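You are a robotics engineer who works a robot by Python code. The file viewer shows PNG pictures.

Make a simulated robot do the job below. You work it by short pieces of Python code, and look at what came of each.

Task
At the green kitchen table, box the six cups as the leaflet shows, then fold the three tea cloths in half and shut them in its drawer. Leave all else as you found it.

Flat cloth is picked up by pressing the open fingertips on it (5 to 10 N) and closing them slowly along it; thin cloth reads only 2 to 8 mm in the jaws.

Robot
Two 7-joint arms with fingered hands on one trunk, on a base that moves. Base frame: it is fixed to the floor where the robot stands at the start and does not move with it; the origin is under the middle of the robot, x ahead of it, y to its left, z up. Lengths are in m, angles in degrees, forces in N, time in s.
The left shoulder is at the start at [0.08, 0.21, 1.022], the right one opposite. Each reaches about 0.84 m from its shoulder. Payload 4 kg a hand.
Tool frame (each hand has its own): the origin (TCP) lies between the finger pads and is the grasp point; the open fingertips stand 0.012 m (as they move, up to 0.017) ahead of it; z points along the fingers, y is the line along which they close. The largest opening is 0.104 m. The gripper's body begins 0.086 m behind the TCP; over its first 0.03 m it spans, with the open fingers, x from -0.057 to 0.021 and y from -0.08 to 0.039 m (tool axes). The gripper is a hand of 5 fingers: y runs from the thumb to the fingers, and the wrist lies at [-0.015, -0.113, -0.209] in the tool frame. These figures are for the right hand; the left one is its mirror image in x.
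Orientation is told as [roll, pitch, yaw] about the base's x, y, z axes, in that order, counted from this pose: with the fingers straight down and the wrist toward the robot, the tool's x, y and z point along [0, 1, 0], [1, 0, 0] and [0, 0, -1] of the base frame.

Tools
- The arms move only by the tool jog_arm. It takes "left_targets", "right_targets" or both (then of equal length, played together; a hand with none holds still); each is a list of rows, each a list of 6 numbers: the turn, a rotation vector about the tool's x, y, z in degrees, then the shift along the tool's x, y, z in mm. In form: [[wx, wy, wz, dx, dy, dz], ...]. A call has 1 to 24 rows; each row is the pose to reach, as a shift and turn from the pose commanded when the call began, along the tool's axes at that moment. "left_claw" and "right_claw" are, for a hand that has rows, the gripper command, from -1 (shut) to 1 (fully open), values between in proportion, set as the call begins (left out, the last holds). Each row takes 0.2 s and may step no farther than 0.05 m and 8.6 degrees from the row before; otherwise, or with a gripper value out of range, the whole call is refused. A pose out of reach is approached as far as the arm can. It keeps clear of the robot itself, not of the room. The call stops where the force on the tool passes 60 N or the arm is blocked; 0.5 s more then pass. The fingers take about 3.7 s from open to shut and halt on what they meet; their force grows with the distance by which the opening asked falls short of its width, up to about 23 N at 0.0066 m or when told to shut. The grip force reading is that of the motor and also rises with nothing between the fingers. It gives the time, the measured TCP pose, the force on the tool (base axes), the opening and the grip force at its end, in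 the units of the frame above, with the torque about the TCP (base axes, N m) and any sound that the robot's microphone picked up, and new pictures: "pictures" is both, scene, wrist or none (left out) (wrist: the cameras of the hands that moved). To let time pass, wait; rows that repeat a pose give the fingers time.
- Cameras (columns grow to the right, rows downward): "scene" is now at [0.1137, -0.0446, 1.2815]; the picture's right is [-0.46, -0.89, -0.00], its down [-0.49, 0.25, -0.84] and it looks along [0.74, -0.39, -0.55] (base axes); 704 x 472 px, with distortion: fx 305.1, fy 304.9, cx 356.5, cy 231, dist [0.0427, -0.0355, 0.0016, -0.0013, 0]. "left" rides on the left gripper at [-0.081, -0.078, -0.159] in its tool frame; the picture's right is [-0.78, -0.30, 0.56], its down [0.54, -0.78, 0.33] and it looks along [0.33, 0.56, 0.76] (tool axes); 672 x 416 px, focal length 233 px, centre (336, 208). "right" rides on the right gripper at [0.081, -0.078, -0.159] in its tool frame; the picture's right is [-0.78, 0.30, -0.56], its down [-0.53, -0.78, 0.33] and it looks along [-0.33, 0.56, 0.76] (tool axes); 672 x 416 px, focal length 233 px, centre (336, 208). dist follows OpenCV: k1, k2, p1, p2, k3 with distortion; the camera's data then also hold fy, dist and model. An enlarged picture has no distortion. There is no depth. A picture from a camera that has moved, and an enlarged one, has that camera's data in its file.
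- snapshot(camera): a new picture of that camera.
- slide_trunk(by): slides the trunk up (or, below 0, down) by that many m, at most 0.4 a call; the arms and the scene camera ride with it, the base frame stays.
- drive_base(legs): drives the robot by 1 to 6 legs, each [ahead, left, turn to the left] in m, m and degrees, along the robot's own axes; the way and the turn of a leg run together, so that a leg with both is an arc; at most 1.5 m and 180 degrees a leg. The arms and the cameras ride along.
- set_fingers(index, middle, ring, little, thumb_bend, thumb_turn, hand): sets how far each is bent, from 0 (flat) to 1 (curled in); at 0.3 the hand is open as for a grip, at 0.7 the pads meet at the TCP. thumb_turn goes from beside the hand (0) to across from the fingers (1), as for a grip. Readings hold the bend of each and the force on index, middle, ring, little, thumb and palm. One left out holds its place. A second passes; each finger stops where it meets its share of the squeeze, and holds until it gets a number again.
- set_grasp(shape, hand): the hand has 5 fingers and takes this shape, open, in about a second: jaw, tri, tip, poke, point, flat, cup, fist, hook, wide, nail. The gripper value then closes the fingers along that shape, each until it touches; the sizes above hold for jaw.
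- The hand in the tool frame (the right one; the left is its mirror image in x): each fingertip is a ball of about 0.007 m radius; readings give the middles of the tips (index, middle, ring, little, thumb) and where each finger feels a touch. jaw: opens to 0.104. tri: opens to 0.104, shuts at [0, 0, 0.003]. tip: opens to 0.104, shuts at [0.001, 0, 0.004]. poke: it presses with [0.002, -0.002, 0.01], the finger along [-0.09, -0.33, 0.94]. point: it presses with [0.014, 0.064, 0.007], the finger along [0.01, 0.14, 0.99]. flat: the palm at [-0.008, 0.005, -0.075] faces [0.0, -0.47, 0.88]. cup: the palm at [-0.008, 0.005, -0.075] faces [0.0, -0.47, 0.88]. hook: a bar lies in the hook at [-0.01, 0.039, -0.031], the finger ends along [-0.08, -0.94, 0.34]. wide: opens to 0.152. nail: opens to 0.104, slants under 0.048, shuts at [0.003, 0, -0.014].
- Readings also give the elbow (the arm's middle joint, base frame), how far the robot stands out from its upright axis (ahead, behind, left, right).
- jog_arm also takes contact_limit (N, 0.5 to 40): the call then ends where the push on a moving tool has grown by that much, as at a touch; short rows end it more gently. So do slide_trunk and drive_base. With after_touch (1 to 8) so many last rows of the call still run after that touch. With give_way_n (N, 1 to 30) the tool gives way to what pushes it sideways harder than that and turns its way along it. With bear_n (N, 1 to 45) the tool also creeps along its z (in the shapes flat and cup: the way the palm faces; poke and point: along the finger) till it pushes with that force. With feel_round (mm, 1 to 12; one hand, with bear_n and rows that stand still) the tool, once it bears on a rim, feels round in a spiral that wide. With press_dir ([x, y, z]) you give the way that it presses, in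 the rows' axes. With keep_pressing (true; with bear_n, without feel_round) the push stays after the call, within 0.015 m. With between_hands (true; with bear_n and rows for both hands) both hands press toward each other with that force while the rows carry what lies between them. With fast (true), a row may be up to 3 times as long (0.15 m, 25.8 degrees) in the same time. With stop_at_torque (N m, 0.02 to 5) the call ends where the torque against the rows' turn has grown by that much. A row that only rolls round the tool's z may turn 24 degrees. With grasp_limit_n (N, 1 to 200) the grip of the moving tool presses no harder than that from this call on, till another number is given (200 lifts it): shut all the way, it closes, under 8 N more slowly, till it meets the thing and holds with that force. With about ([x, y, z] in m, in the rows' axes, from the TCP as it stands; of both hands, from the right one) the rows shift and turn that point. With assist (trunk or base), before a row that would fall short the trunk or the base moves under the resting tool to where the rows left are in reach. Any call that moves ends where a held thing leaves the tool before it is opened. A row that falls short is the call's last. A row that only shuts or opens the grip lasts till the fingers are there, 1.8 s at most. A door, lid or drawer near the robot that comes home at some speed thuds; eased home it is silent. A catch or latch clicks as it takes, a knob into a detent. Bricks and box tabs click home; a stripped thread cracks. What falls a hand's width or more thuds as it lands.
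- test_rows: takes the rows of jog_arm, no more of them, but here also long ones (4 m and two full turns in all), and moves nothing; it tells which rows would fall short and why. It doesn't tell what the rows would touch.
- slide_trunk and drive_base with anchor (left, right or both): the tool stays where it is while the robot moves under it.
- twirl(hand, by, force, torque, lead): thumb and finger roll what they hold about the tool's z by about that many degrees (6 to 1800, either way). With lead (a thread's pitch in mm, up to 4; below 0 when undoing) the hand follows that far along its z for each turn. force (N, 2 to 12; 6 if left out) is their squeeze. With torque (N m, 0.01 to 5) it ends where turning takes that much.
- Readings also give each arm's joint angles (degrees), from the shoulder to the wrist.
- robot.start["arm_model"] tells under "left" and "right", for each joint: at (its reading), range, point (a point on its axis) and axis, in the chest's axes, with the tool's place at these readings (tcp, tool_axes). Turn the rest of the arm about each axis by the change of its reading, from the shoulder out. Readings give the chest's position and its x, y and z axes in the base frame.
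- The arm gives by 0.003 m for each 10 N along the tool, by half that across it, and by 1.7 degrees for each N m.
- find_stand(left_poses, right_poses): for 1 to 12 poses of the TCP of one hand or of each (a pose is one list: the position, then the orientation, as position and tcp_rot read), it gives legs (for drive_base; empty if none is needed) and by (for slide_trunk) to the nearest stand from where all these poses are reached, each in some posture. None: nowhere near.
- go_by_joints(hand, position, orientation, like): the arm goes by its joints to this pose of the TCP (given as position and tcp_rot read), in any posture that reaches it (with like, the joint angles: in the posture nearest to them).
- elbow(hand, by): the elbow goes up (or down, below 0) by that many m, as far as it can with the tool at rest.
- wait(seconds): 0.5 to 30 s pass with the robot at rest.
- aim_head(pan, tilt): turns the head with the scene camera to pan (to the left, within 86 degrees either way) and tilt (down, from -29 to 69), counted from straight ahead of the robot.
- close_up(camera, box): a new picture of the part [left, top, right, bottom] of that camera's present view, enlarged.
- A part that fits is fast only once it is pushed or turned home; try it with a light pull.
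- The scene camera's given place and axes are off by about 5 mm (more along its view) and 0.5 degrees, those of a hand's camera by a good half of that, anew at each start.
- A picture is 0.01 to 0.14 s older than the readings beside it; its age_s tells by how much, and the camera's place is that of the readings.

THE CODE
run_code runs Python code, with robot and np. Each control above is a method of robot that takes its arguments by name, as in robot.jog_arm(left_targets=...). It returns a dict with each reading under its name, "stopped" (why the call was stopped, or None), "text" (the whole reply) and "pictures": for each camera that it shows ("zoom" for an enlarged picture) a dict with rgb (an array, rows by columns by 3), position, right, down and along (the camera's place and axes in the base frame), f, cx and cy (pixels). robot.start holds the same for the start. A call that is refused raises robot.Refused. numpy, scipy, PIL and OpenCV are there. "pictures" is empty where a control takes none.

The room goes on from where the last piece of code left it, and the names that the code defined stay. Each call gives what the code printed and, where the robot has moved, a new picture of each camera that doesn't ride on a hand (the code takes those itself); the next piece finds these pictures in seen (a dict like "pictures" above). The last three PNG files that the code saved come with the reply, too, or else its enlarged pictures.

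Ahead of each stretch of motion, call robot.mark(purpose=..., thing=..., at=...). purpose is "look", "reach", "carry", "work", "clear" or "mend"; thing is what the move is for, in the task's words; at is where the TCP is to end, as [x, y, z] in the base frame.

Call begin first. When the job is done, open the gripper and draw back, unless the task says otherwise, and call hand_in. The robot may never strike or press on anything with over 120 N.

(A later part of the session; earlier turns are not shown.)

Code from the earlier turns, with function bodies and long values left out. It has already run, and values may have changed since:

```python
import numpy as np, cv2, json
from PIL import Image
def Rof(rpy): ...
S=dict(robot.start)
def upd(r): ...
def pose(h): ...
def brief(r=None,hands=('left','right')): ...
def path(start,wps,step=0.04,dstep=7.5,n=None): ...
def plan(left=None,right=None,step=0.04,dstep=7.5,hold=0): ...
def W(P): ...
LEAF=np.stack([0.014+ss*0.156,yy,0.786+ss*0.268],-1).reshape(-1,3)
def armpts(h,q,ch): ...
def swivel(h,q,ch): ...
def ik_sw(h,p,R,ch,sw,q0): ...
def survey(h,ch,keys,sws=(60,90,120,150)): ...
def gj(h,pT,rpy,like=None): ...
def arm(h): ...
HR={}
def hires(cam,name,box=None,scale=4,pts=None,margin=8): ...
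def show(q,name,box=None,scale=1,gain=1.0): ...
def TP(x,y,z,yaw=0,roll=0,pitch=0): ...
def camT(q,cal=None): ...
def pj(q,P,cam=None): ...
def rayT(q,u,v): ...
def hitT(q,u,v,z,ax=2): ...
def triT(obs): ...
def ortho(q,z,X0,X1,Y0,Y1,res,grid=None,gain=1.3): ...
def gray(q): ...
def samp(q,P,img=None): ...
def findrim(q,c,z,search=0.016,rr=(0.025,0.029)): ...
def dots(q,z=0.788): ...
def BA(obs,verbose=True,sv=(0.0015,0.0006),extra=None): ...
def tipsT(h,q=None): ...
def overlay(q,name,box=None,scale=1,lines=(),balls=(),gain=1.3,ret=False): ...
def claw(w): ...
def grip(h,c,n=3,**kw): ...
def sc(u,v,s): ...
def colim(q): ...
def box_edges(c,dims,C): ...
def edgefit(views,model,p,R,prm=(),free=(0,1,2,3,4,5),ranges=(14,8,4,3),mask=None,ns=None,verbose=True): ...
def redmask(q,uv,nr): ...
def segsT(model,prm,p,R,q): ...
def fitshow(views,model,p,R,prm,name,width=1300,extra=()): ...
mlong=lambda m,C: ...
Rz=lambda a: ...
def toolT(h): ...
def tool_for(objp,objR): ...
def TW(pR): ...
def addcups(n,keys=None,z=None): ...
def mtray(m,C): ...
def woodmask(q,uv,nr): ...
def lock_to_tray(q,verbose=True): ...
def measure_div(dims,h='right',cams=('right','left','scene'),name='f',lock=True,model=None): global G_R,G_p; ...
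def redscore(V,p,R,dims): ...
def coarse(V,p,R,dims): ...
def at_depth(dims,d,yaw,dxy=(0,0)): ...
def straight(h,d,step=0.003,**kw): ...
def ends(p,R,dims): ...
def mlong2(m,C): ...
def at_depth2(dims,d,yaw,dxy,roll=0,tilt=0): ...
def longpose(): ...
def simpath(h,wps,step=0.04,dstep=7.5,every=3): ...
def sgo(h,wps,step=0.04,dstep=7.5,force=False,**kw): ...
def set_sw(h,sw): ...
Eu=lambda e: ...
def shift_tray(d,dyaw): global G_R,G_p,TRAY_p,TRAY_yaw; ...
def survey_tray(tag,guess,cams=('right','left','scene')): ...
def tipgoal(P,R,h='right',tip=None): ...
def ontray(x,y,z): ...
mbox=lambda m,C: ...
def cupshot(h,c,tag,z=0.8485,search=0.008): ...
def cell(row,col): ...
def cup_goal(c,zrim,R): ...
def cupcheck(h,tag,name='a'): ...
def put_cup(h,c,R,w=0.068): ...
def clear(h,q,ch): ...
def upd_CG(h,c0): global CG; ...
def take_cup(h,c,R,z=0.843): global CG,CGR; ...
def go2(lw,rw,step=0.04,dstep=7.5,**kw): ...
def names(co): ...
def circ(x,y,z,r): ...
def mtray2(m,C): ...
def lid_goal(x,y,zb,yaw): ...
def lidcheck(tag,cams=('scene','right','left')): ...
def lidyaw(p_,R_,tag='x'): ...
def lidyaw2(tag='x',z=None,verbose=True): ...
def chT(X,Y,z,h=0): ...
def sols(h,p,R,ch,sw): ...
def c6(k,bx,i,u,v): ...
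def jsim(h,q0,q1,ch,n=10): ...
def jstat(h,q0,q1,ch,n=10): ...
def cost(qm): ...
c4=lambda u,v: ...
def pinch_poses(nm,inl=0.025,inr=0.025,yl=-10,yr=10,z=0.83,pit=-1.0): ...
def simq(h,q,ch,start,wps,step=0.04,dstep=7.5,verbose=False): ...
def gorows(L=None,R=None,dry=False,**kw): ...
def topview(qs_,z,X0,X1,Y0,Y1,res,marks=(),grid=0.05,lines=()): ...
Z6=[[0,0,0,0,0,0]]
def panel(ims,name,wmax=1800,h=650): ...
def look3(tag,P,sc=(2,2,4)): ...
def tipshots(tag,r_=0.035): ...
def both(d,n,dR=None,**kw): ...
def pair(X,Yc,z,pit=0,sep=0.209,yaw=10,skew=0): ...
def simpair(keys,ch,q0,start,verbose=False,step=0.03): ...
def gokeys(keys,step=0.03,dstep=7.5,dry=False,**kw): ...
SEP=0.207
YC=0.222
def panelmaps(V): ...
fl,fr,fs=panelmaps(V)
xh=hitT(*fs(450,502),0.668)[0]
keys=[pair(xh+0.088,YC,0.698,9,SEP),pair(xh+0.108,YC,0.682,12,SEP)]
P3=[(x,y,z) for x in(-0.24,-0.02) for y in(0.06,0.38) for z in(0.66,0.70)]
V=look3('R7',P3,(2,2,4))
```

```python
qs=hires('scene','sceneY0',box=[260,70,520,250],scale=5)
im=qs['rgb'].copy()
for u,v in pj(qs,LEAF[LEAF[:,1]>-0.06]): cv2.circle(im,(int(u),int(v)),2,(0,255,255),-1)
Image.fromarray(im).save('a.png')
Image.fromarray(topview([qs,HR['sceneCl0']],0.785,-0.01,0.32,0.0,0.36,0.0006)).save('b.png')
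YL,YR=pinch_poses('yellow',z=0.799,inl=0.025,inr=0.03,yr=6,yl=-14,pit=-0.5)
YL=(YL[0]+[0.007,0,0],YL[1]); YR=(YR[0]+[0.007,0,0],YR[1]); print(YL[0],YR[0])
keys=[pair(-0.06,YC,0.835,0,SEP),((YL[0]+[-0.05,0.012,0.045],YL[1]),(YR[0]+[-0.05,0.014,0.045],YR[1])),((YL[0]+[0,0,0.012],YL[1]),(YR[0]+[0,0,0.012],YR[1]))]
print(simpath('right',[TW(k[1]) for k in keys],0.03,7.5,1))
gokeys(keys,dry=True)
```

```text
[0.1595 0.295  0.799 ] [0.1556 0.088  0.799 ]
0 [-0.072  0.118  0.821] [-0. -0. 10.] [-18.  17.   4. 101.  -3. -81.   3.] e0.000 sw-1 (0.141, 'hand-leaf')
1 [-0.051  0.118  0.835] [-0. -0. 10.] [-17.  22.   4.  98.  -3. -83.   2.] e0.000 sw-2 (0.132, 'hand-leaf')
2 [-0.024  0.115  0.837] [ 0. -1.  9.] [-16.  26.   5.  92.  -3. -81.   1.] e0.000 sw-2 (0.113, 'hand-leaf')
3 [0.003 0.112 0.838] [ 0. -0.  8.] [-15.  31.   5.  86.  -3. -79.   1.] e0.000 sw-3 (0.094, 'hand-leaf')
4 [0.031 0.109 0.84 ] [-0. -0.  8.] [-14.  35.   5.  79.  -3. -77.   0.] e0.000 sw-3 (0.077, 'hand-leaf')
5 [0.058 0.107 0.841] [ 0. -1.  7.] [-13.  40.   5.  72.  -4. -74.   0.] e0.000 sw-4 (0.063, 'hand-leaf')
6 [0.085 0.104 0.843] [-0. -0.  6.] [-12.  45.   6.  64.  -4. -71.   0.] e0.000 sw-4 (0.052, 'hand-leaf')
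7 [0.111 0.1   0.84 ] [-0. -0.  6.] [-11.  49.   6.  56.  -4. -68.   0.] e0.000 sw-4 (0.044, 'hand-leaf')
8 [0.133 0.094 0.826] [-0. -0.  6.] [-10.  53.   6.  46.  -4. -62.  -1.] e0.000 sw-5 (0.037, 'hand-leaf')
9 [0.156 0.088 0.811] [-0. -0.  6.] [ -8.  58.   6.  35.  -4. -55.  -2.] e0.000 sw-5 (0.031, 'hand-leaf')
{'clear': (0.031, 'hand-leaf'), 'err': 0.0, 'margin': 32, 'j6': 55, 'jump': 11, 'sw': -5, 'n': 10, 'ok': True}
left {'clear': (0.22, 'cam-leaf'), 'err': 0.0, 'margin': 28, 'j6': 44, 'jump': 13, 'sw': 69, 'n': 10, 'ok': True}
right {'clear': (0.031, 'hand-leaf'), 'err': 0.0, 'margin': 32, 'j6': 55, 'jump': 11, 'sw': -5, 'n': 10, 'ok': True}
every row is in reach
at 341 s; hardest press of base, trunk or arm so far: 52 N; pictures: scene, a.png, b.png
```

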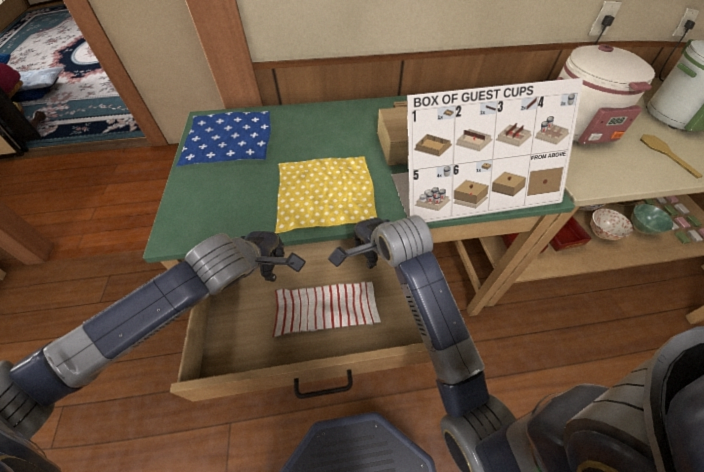

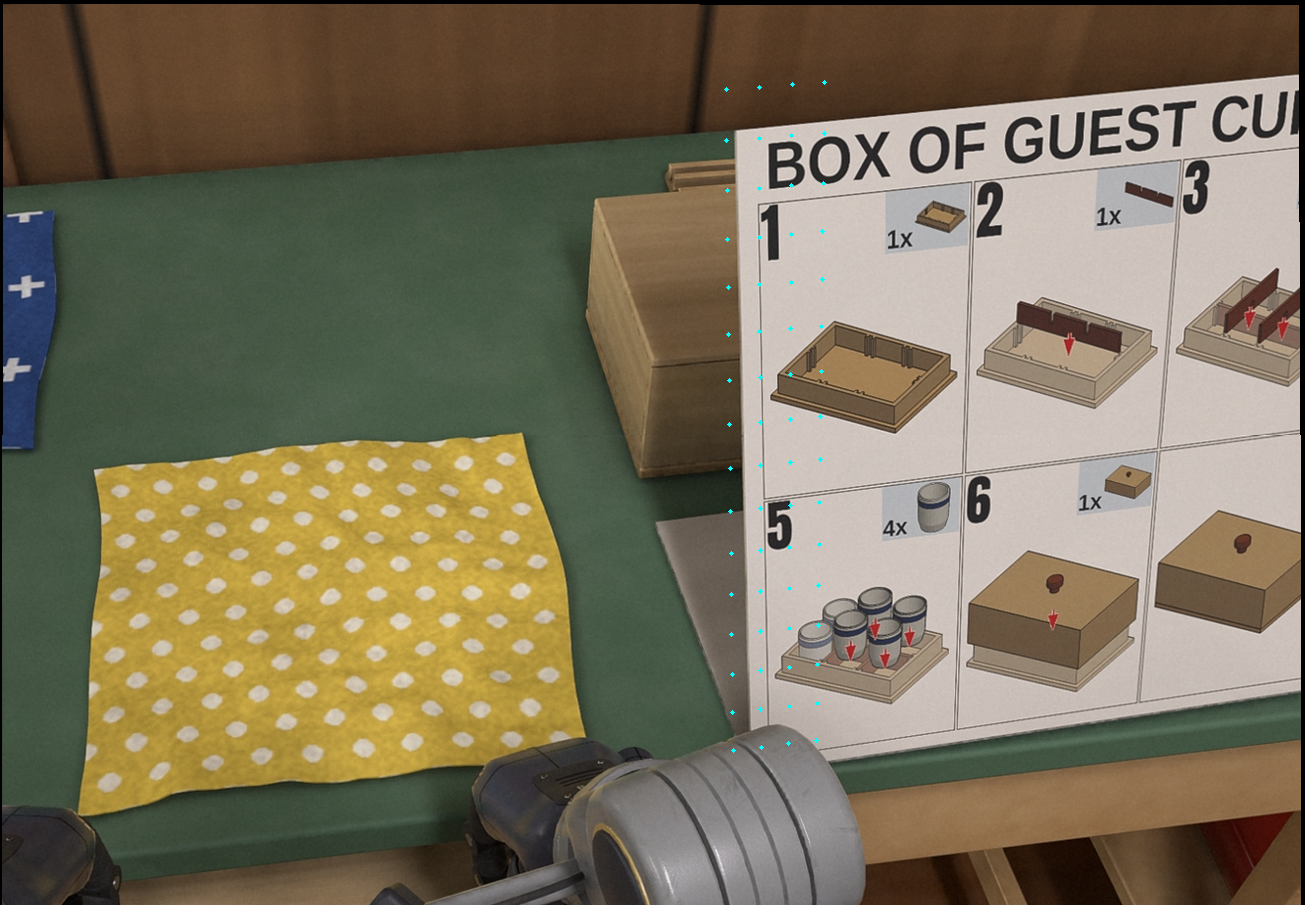

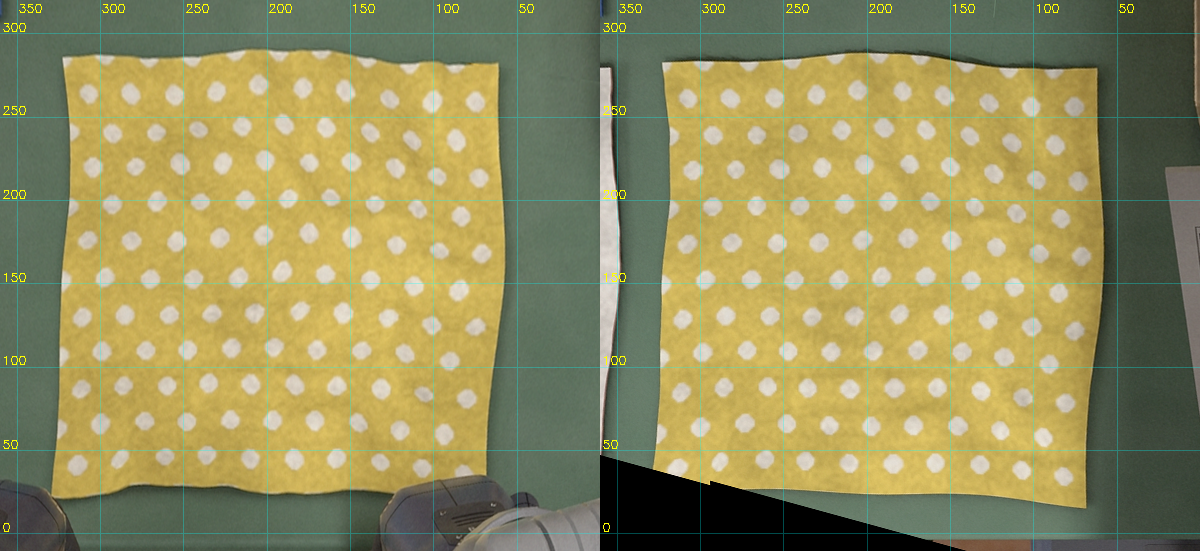

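```python
robot.mark(purpose="reach",thing="yellow dotted tea cloth",at=list(W(YR[0])))
keys=[pair(-0.06,YC,0.835,0,SEP),((YL[0]+[-0.05,0.012,0.045],YL[1]),(YR[0]+[-0.05,0.014,0.045],YR[1])),((YL[0]+[-0.004,0,0.016],YL[1]),(YR[0]+[-0.004,0.001,0.016],YR[1]))]
pl=plan([TW(k[0]) for k in keys],[TW(k[1]) for k in keys],0.03,7.5)
pl['left']+=[TW((YL[0]+[0,0,0.007],YL[1])),TW(YL)]; pl['right']+=[TW((YR[0]+[0,0,0.007],YR[1])),TW(YR)]
r=gorows(pl['left'],pl['right'],left_claw=claw(0.05),right_claw=claw(0.05))
def press_pinch(thing):
    r=upd(robot.jog_arm(left_targets=Z6*6,right_targets=Z6*6,bear_n=7,keep_pressing=True)); brief(r); arm('left'); arm('right')
    if r['stopped']: raise RuntimeError('stopped')
    print(tipsT('left')[[0,1,4]],tipsT('right')[[0,1,4]])
    robot.mark(purpose="work",thing=thing,at=list(pose('right')[0]+[0,0,0.15]))
    r=upd(robot.jog_arm(left_targets=Z6*10,right_targets=Z6*10,bear_n=7,left_claw=-1,right_claw=-1,grasp_limit_n=15)); brief(r); arm('left'); arm('right')
    print(tipsT('left')[[0,1,4]],tipsT('right')[[0,1,4]])
ok=all(np.linalg.norm(toolT(h)[0]-g[0])<0.004 for h,g in(('left',YL),('right',YR)))
if ok and not r['stopped']:
    press_pinch("yellow dotted tea cloth")
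    PY=[(x,y,z) for x in(0,0.3) for y in(0.04,0.34) for z in(0.78,0.85)]
    V=look3('Y1',PY); Image.fromarray(topview(V,0.785,-0.01,0.32,0.02,0.36,0.0006)).save('c.png')
```

```text
every row is in reach
left p [1.1368, -0.5034, 0.7988] rot [-0.1, -0.6, 169.6] F [-0.7, -0.2, -1.4] w 0.0494 gf 0.1 ff [0.1, 0.0, 0.1, 0.0, 0.0, 0.1]
right p [1.1273, -0.2978, 0.7991] rot [0.1, -0.3, -170.3] F [-1.2, -0.4, 0.7] w 0.048 gf 0.1 ff [0.1, 0.1, 0.1, 0.1, 0.0, 0.0]
  > left joints allow a turn about the tool's z of: [20.0, -50.0]
  > right joints allow a turn about the tool's z of: [50.0, -40.0]
  > hardest press of base, trunk or arm so far: 52 N
  > stops so far: 1
left T [0.1588 0.2941 0.7988] [ -0.1  -0.6 -14. ] q [  6.7  69.6 -73.9  30.6  57.7 -43.2  13.5] sw 69 elbow [-0.22  0.47  1.05] (0.22, 'cam-leaf')
right T [0.1555 0.0883 0.7991] [ 0.1 -0.3  6.1] q [ -8.4  56.9   5.4  34.9  -3.6 -54.2  -1.4] sw -5 elbow [-0.26  0.04  0.98] (0.032, 'hand-leaf')
left p [1.1367, -0.5028, 0.7931] rot [-0.1, -0.6, 169.6] F [-0.6, -0.2, 8.4] w 0.0499 gf 0.1 ff [0.0, 0.0, 0.1, 0.0, 0.0, 0.0]
right p [1.1273, -0.298, 0.7928] rot [0.1, -0.5, -170.4] F [-0.9, 0.3, 7.4] w 0.0502 gf 0.2 ff [0.0, 0.1, 0.1, 0.0, 0.0, 0.0]
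  > left_mean force: [-0.44, -0.25, 4.73]
  > left_still pressing with: 7
  > right_mean force: [-1.81, -0.65, 3.92]
  > right_still pressing with: 7
  > left joints allow a turn about the tool's z of: [20.0, -50.0]
  > right joints allow a turn about the tool's z of: [50.0, -30.0]
  > hardest press of base, trunk or arm so far: 52 N
  > stops so far: 1
left T [0.1588 0.2935 0.7931] [ -0.1  -0.6 -14. ] q [  5.4  69.2 -73.2  28.   58.4 -42.1  11.9] sw 69 elbow [-0.22  0.46  1.05] (0.218, 'cam-leaf')
right T [0.1555 0.0885 0.7928] [ 0.1 -0.5  6. ] q [ -8.3  57.1   5.4  33.   -3.7 -52.4  -1.3] sw -5 elbow [-0.26  0.04  0.98] (0.031, 'hand-leaf')
[[0.1875 0.2769 0.7893]
 [0.1924 0.2941 0.7896]
 [0.1269 0.3015 0.7895]] [[0.1864 0.1008 0.789 ]
 [0.1885 0.0836 0.7893]
 [0.1229 0.085  0.7893]]
STOPPED: stopped in row 1 (left hand): the held thing left the tool; the commanded pose is now the measured one
left p [1.1348, -0.5029, 0.7923] rot [-0.1, -0.3, 169.6] F [0.2, 0.1, 3.2] w 0.0019 gf 12.5 ff [0.0, 0.1, 0.1, 0.0, 0.0, 0.1]
right p [1.1263, -0.2977, 0.7913] rot [0.1, -0.5, -170.3] F [-1.0, 0.1, 3.6] w 0.0043 gf 14.9 ff [0.0, 0.0, 0.0, 0.1, 0.1, 0.0]
  > left joints allow a turn about the tool's z of: [20.0, -40.0]
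  > right joints allow a turn about the tool's z of: [50.0, -30.0]
  > hardest press of base, trunk or arm so far: 52 N
  > stops so far: 1
  > stopped in row 1 (left hand): the held thing left the tool; the commanded pose is now the measured one
left T [0.1607 0.2935 0.7923] [ -0.1  -0.3 -14. ] q [  5.3  69.4 -72.9  27.8  58.4 -42.4  11.6] sw 68 elbow [-0.22  0.46  1.05] (0.218, 'cam-leaf')
right T [0.1565 0.0882 0.7913] [ 0.1 -0.5  6.1] q [ -8.3  56.8   5.4  33.6  -3.6 -52.6  -1.4] sw -5 elbow [-0.26  0.04  0.98] (0.03, 'hand-leaf')
[[0.1573 0.2845 0.7892]
 [0.1624 0.3019 0.789 ]
 [0.1445 0.2976 0.7897]] [[0.1524 0.0959 0.7892]
 [0.1606 0.0795 0.791 ]
 [0.1509 0.0873 0.7924]]
at 349 s; hardest press of base, trunk or arm so far: 52 N; pictures: scene, a.png, b.png, c.png
```

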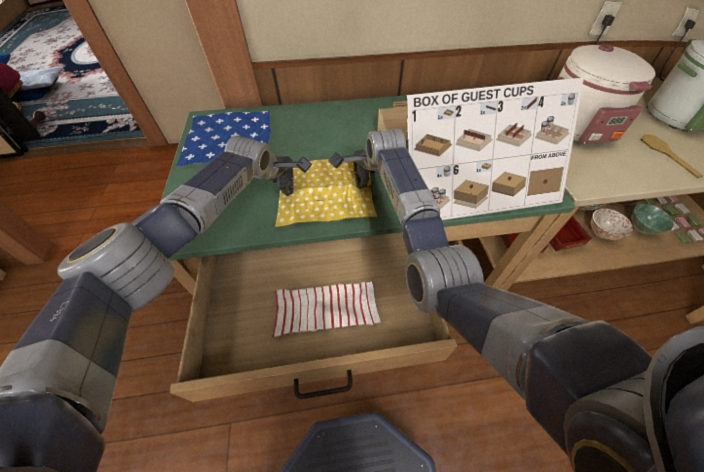

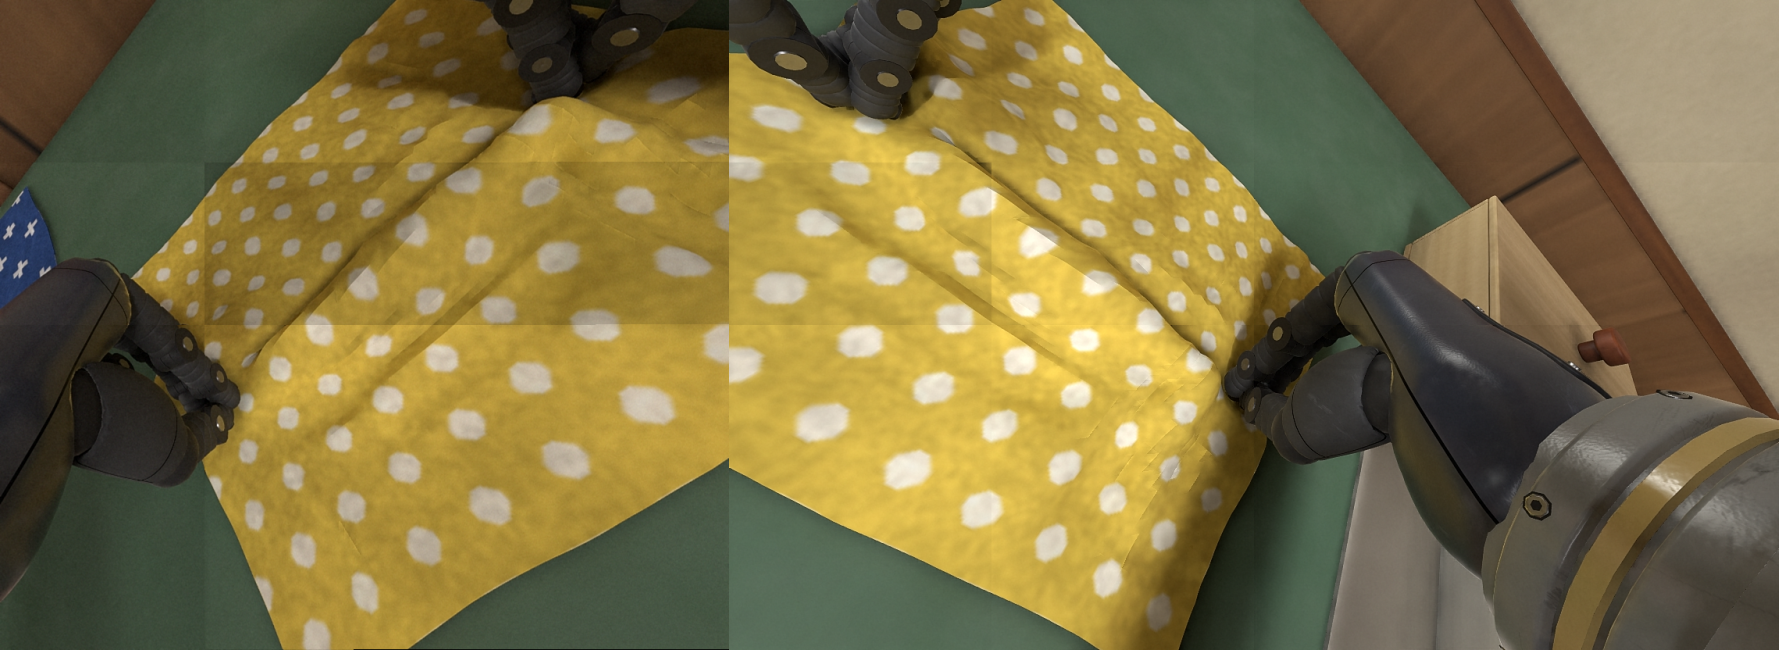

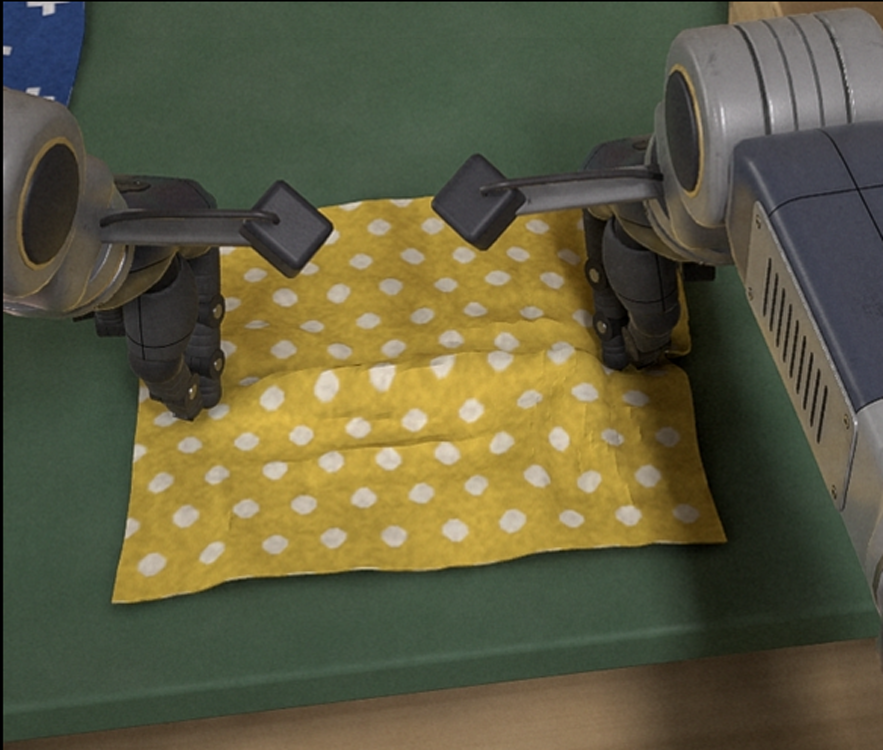

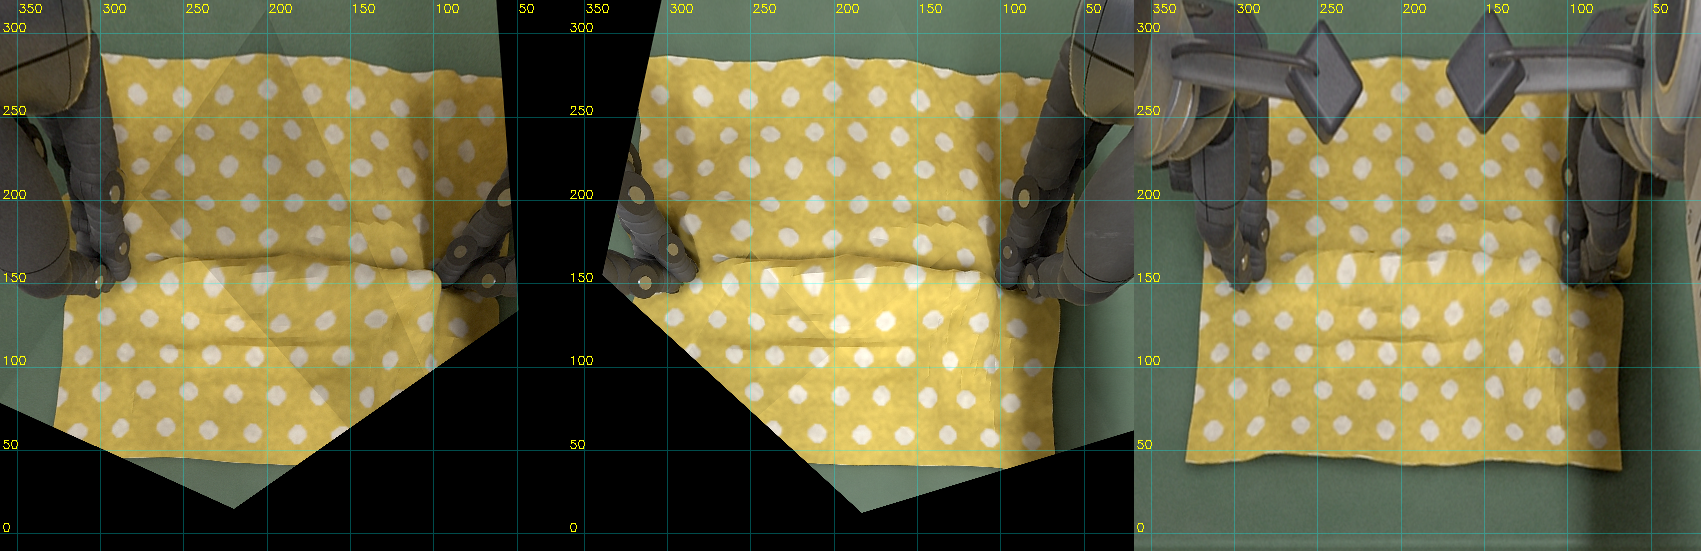

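```python
T=tipshots('Y1',0.04); panel(T[:2],'a'); panel(T[2:],'b'); print(S['left_fingertips'],S['right_fingertips'],S['left_bend'],S['right_bend'])
```

```text
[[-0.0095, -0.0012, 0.0031], [0.0086, -0.0004, 0.0033], [0.0246, -0.0075, -0.0551], [0.0363, -0.0087, -0.0618], [0.0001, -0.0168, 0.0025]] [[0.0081, -0.0032, 0.0021], [-0.009, 0.0032, 0.0003], [-0.0246, -0.0056, -0.0644], [-0.0368, -0.0069, -0.069], [-0.0003, -0.0056, -0.0011]] [0.71, 0.72, 0.95, 0.96, 0.62, 1.0] [0.72, 0.72, 1.0, 1.0, 0.65, 1.0]
at 349 s; hardest press of base, trunk or arm so far: 52 N; pictures: a.png, b.png
```

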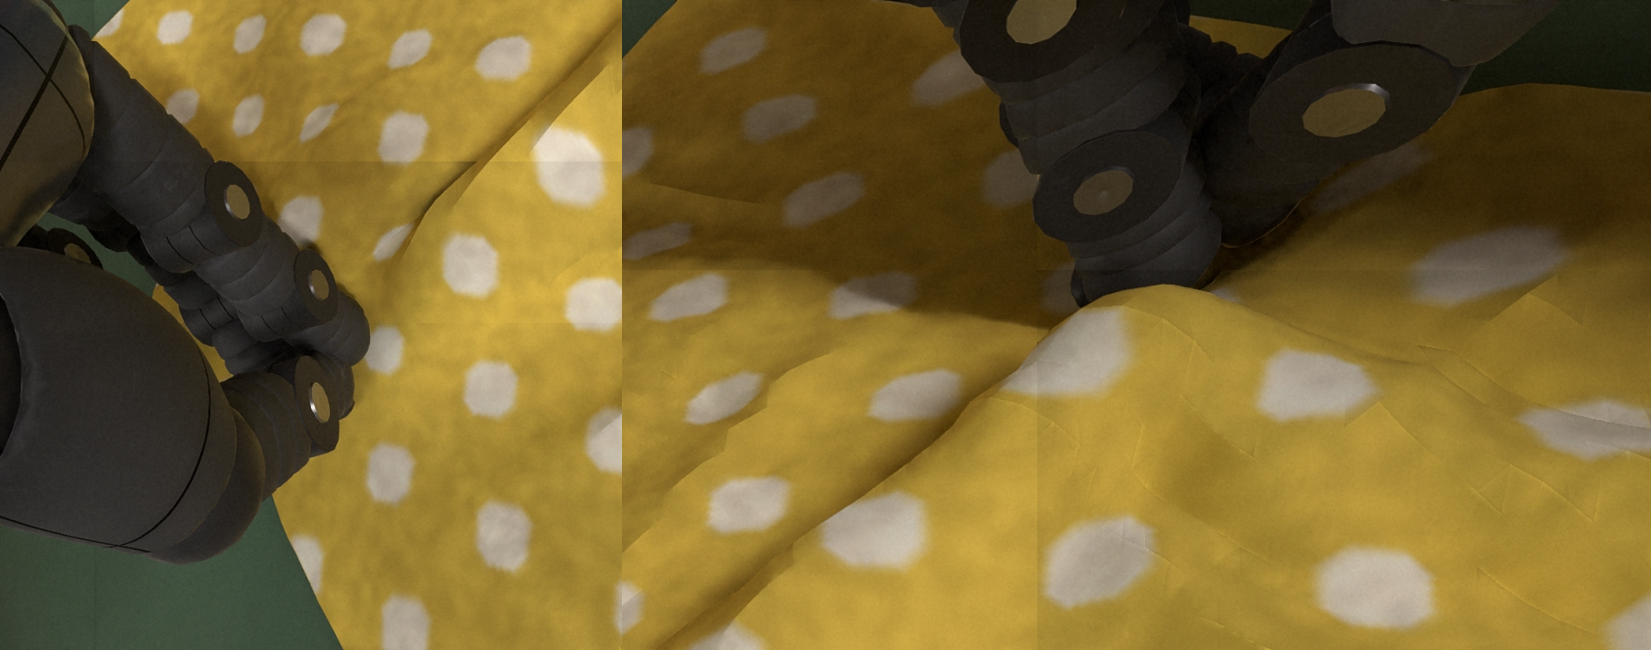

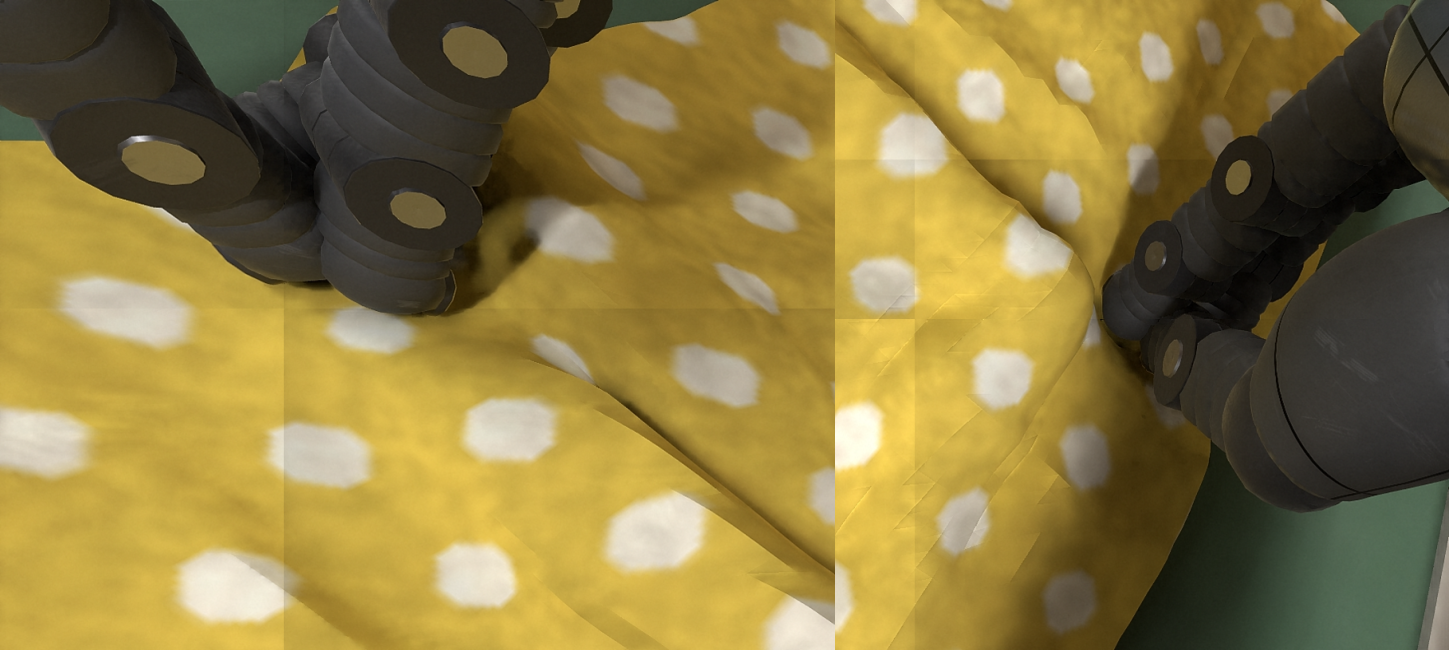

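```python
robot.mark(purpose="mend",thing="yellow dotted tea cloth",at=list(pose('left')[0]+[0,0,0.015]))
r=upd(robot.jog_arm(right_targets=Z6*2,right_claw=-1,grasp_limit_n=15)); brief(r,('right',)); print(r['right_fingertips'])
r=both([[0,0,0.018],[0,0,0.018]],3); print(r['right_fingertips'])
V=look3('Y2',PY)
```

```text
right p [1.1272, -0.2984, 0.7917] rot [0.1, -0.5, -170.3] F [-2.0, -0.7, 3.2] w 0.0 gf 15.3 ff [0.0, 0.1, 0.0, 0.1, 0.1, 0.0]
  > left_mean force: [0.39, 0.44, 2.14]
  > right_mean force: [-1.94, -0.53, 3.24]
  > right joints allow a turn about the tool's z of: [50.0, -30.0]
  > hardest press of base, trunk or arm so far: 52 N
  > stops so far: 1
[[0.0093, -0.0011, 0.0029], [-0.0092, 0.0024, 0.0009], [-0.0251, -0.005, -0.0658], [-0.0371, -0.0063, -0.0709], [-0.0015, -0.0041, -0.0004]]
every row is in reach
left p [1.1366, -0.5023, 0.8084] rot [-0.1, -0.2, 169.6] F [-0.6, 1.2, -1.5] w 0.0002 gf 0.0 ff [0.0, 0.0, 0.0, 0.0, 0.1, 0.1]
right p [1.1279, -0.2974, 0.808] rot [0.1, -0.5, -170.3] F [-0.4, 0.3, -0.5] w 0.0034 gf 0.0 ff [0.0, 0.0, 0.0, 0.1, 0.1, 0.0]
  > left joints allow a turn about the tool's z of: [20.0, -50.0]
  > right joints allow a turn about the tool's z of: [50.0, -40.0]
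  > hardest press of base, trunk or arm so far: 52 N
  > stops so far: 1
left T [0.1589 0.293  0.8084] [ -0.1  -0.2 -14. ] q [  6.8  70.3 -72.9  31.2  57.3 -44.9  13.5] sw 68 elbow [-0.22  0.47  1.05] (0.22, 'cam-leaf')
right T [0.1549 0.088  0.808 ] [ 0.1 -0.5  6.1] q [ -8.4  56.8   5.4  36.7  -3.5 -55.8  -1.5] sw -5 elbow [-0.26  0.04  0.98] (0.031, 'hand-leaf')
[[0.009, 0.0025, 0.0046], [-0.0088, 0.0058, 0.0032], [-0.0256, -0.0049, -0.0639], [-0.0378, -0.0053, -0.0703], [-0.0014, -0.0097, 0.0018]]
at 352 s; hardest press of base, trunk or arm so far: 52 N; pictures: scene, a.png, b.png
```

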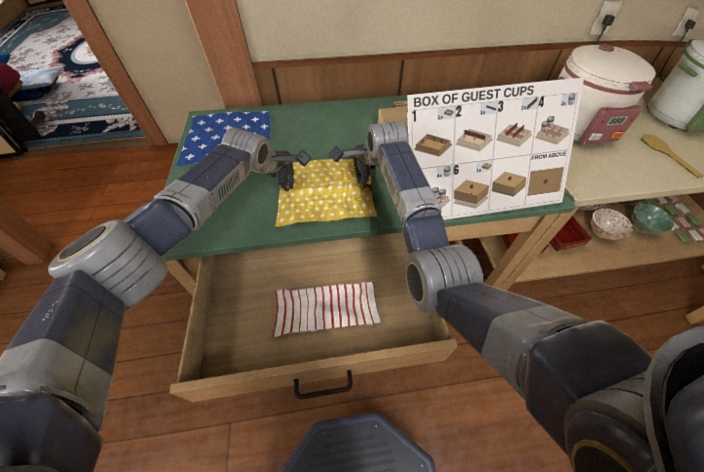

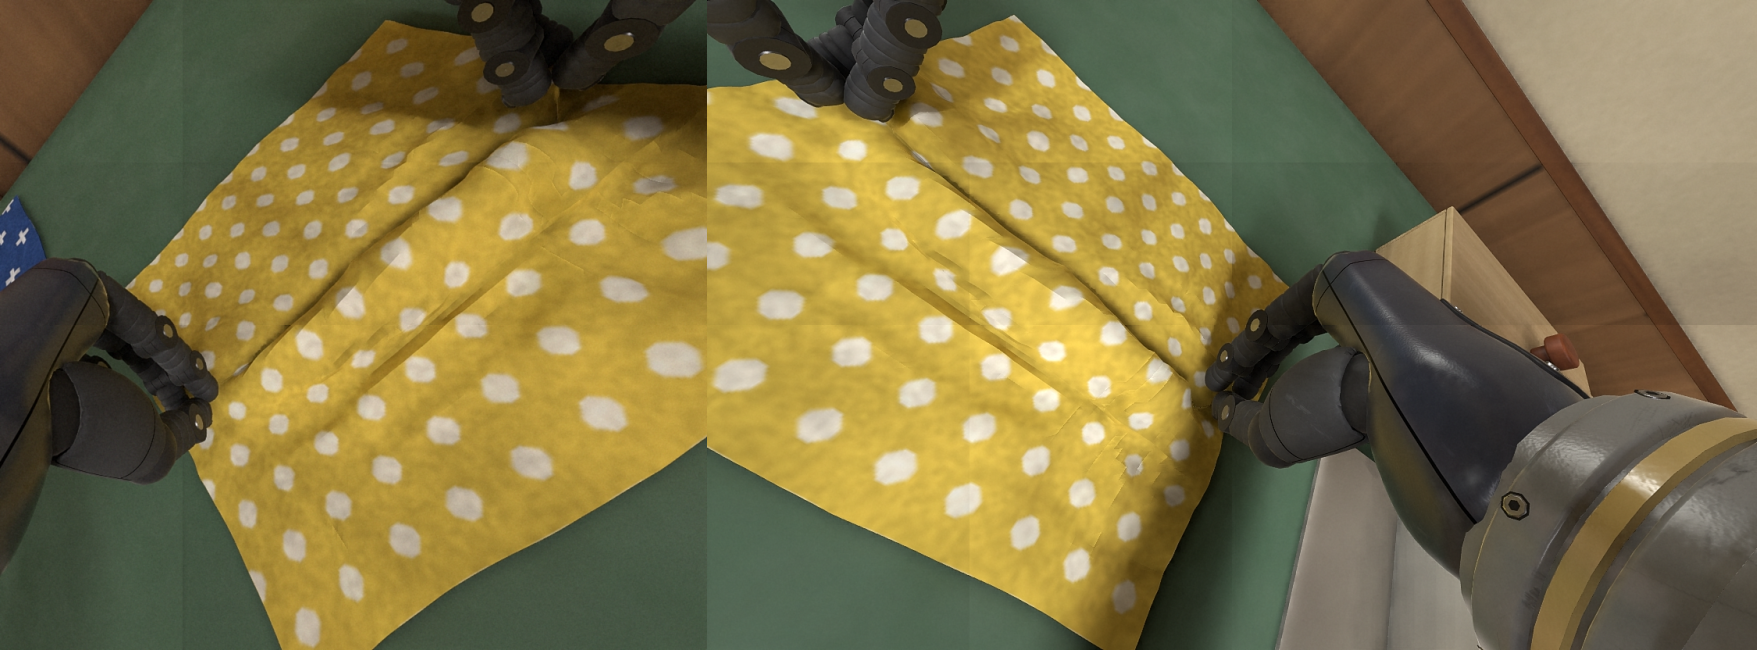

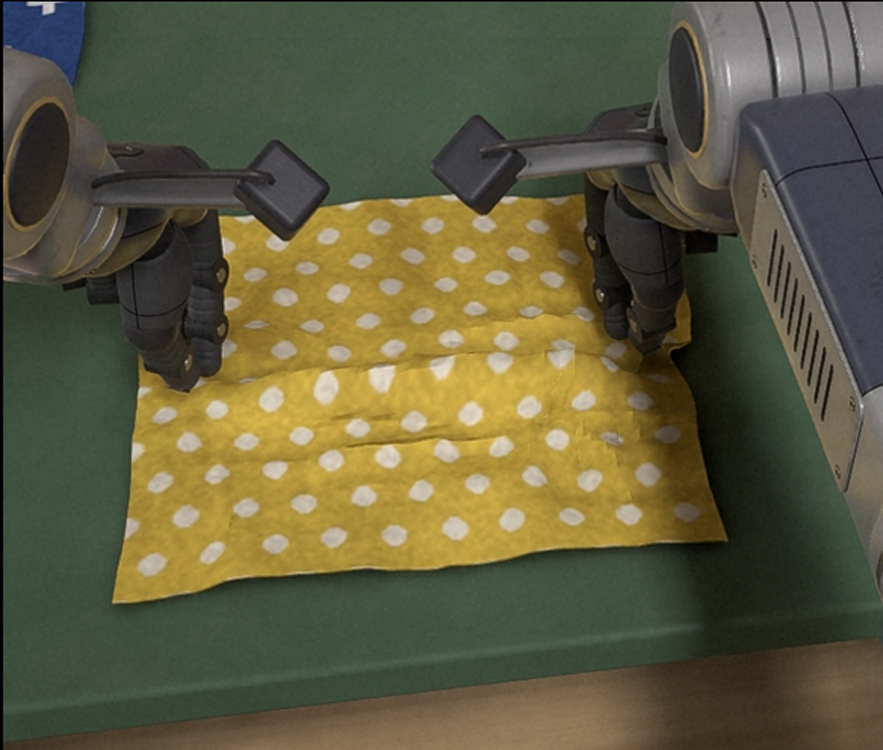

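```python
gl=(np.array([0.168,0.292,0.812]),Rof([0,1.5,-12])); gr=(np.array([0.162,0.090,0.812]),Rof([0,1.5,7]))
robot.mark(purpose="mend",thing="yellow dotted tea cloth",at=list(W([0.162,0.09,0.793])))
r=gorows(path(pose('left'),[TW(gl)],n=9),path(pose('right'),[TW(gr)],n=9),left_claw=claw(0.075),right_claw=claw(0.075))
print(S['left_gripper_width'],S['right_gripper_width'])
if min(S['left_gripper_width'],S['right_gripper_width'])<0.07:
    r=upd(robot.jog_arm(left_targets=Z6,right_targets=Z6,left_claw=claw(0.075),right_claw=claw(0.075)))
r=both([0,0,-0.013],2)
r=upd(robot.jog_arm(left_targets=Z6*6,right_targets=Z6*6,bear_n=8,keep_pressing=True)); brief(r); arm('left'); arm('right')
print(tipsT('left')[[0,1,4]],tipsT('right')[[0,1,4]])
r=upd(robot.jog_arm(left_targets=Z6*7,right_targets=Z6*7,bear_n=8,keep_pressing=True,left_claw=claw(0.04),right_claw=claw(0.04),grasp_limit_n=6)); brief(r); arm('left'); arm('right')
print(tipsT('left')[[0,1,4]],tipsT('right')[[0,1,4]])
V=look3('Y3',PY); Image.fromarray(topview(V,0.785,-0.01,0.32,0.02,0.36,0.0006)).save('c.png')
```

```text
every row is in reach
left p [1.1273, -0.5021, 0.8115] rot [0.1, 1.2, 171.6] F [0.8, 0.9, -0.3] w 0.0761 gf 0.0 ff [0.0, 0.0, 0.1, 0.1, 0.0, 0.1]
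right p [1.1204, -0.3001, 0.8119] rot [0.0, 1.3, -169.4] F [-0.4, -0.5, 0.1] w 0.0725 gf 0.0 ff [0.0, 0.0, 0.0, 0.0, 0.0, 0.1]
  > left joints allow a turn about the tool's z of: [20.0, -40.0]
  > right joints allow a turn about the tool's z of: [40.0, -30.0]
  > hardest press of base, trunk or arm so far: 52 N
  > stops so far: 1
left T [0.1682 0.2922 0.8115] [  0.1   1.2 -12. ] q [  2.6  72.3 -71.5  23.8  58.9 -45.6  11.9] sw 68 elbow [-0.21  0.45  1.06] (0.212, 'cam-leaf')
right T [0.1625 0.0902 0.8119] [-0.   1.3  7. ] q [ -8.1  61.2   5.2  30.1  -3.3 -55.4  -2.3] sw -5 elbow [-0.25  0.04  1.  ] (0.033, 'hand-leaf')
0.0761 0.0725
every row is in reach
left p [1.1272, -0.5012, 0.7985] rot [0.1, 1.2, 171.5] F [0.7, 0.2, 1.1] w 0.0761 gf 0.1 ff [0.0, 0.0, 0.0, 0.0, 0.1, 0.0]
right p [1.1203, -0.2998, 0.7988] rot [0.0, 1.5, -169.4] F [-0.3, -0.6, 1.0] w 0.0725 gf 0.1 ff [0.0, 0.0, 0.0, 0.0, 0.0, 0.0]
  > left joints allow a turn about the tool's z of: [10.0, -30.0]
  > right joints allow a turn about the tool's z of: [40.0, -30.0]
  > hardest press of base, trunk or arm so far: 52 N
  > stops so far: 1
left T [0.1682 0.2913 0.7985] [  0.1   1.2 -12.1] q [  1.3  71.4 -70.8  21.3  59.1 -43.8  10.6] sw 68 elbow [-0.21  0.44  1.06] (0.21, 'cam-leaf')
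right T [0.1626 0.0899 0.7988] [0.  1.5 7. ] q [ -7.9  61.2   5.2  27.7  -3.2 -53.1  -2.3] sw -5 elbow [-0.25  0.04  1.  ] (0.03, 'hand-leaf')
left p [1.1267, -0.5016, 0.7932] rot [0.1, 0.7, 171.6] F [0.6, 0.0, 7.8] w 0.0749 gf 0.1 ff [0.0, 0.0, 0.0, 0.1, 0.1, 0.0]
right p [1.1201, -0.2999, 0.793] rot [-0.1, 0.6, -169.5] F [0.9, -0.9, 7.3] w 0.0722 gf 0.1 ff [0.0, 0.0, 0.1, 0.0, 0.0, 0.0]
  > left_mean force: [0.52, 0.15, 4.12]
  > left_still pressing with: 8
  > right_mean force: [-0.05, -0.46, 4.39]
  > right_still pressing with: 8
  > left joints allow a turn about the tool's z of: [10.0, -30.0]
  > right joints allow a turn about the tool's z of: [40.0, -20.0]
  > hardest press of base, trunk or arm so far: 52 N
  > stops so far: 1
left T [0.1687 0.2917 0.7932] [  0.1   0.7 -12. ] q [  0.1  71.  -70.1  18.8  59.6 -42.2   9.2] sw 67 elbow [-0.21  0.44  1.06] (0.21, 'cam-leaf')
right T [0.1628 0.09   0.793 ] [-0.1  0.6  6.9] q [ -7.9  60.8   5.1  26.6  -3.3 -50.9  -2.2] sw -5 elbow [-0.25  0.04  1.  ] (0.031, 'hand-leaf')
[[0.2107 0.2736 0.7884]
 [0.214  0.2917 0.7889]
 [0.1243 0.3016 0.791 ]] [[0.2053 0.1042 0.7884]
 [0.2068 0.0863 0.7898]
 [0.1175 0.0847 0.7897]]
left p [1.1237, -0.5008, 0.7927] rot [0.2, 0.4, 171.5] F [-4.3, 0.0, 7.8] w 0.0398 gf 1.7 ff [0.0, 0.0, 0.0, 0.1, 0.0, 0.1]
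right p [1.1164, -0.2998, 0.7934] rot [0.1, 0.2, -169.6] F [-4.4, -0.8, 8.5] w 0.0384 gf 0.0 ff [0.0, 0.0, 0.1, 0.0, 0.0, 0.1]
  > left_mean force: [-4.38, 0.19, 7.28]
  > left_still pressing with: 8
  > right_mean force: [-4.35, -1.02, 8.12]
  > right_still pressing with: 8
  > left joints allow a turn about the tool's z of: [10.0, -30.0]
  > right joints allow a turn about the tool's z of: [40.0, -20.0]
  > hardest press of base, trunk or arm so far: 52 N
  > stops so far: 1
left T [0.1717 0.2907 0.7927] [  0.2   0.4 -12.1] q [ -0.3  71.1 -69.9  18.2  59.7 -41.7   8.7] sw 67 elbow [-0.21  0.44  1.06] (0.208, 'cam-leaf')
right T [0.1665 0.0896 0.7934] [0.1 0.2 6.8] q [ -7.8  61.1   5.2  26.1  -3.1 -50.2  -2.2] sw -5 elbow [-0.25  0.04  1.  ] (0.03, 'hand-leaf')
[[0.1919 0.2775 0.7901]
 [0.2113 0.2912 0.7888]
 [0.152  0.295  0.7898]] [[0.1945 0.1023 0.7887]
 [0.195  0.0838 0.789 ]
 [0.1426 0.0867 0.7924]]
at 360 s; hardest press of base, trunk or arm so far: 52 N; pictures: scene, a.png, b.png, c.png
```

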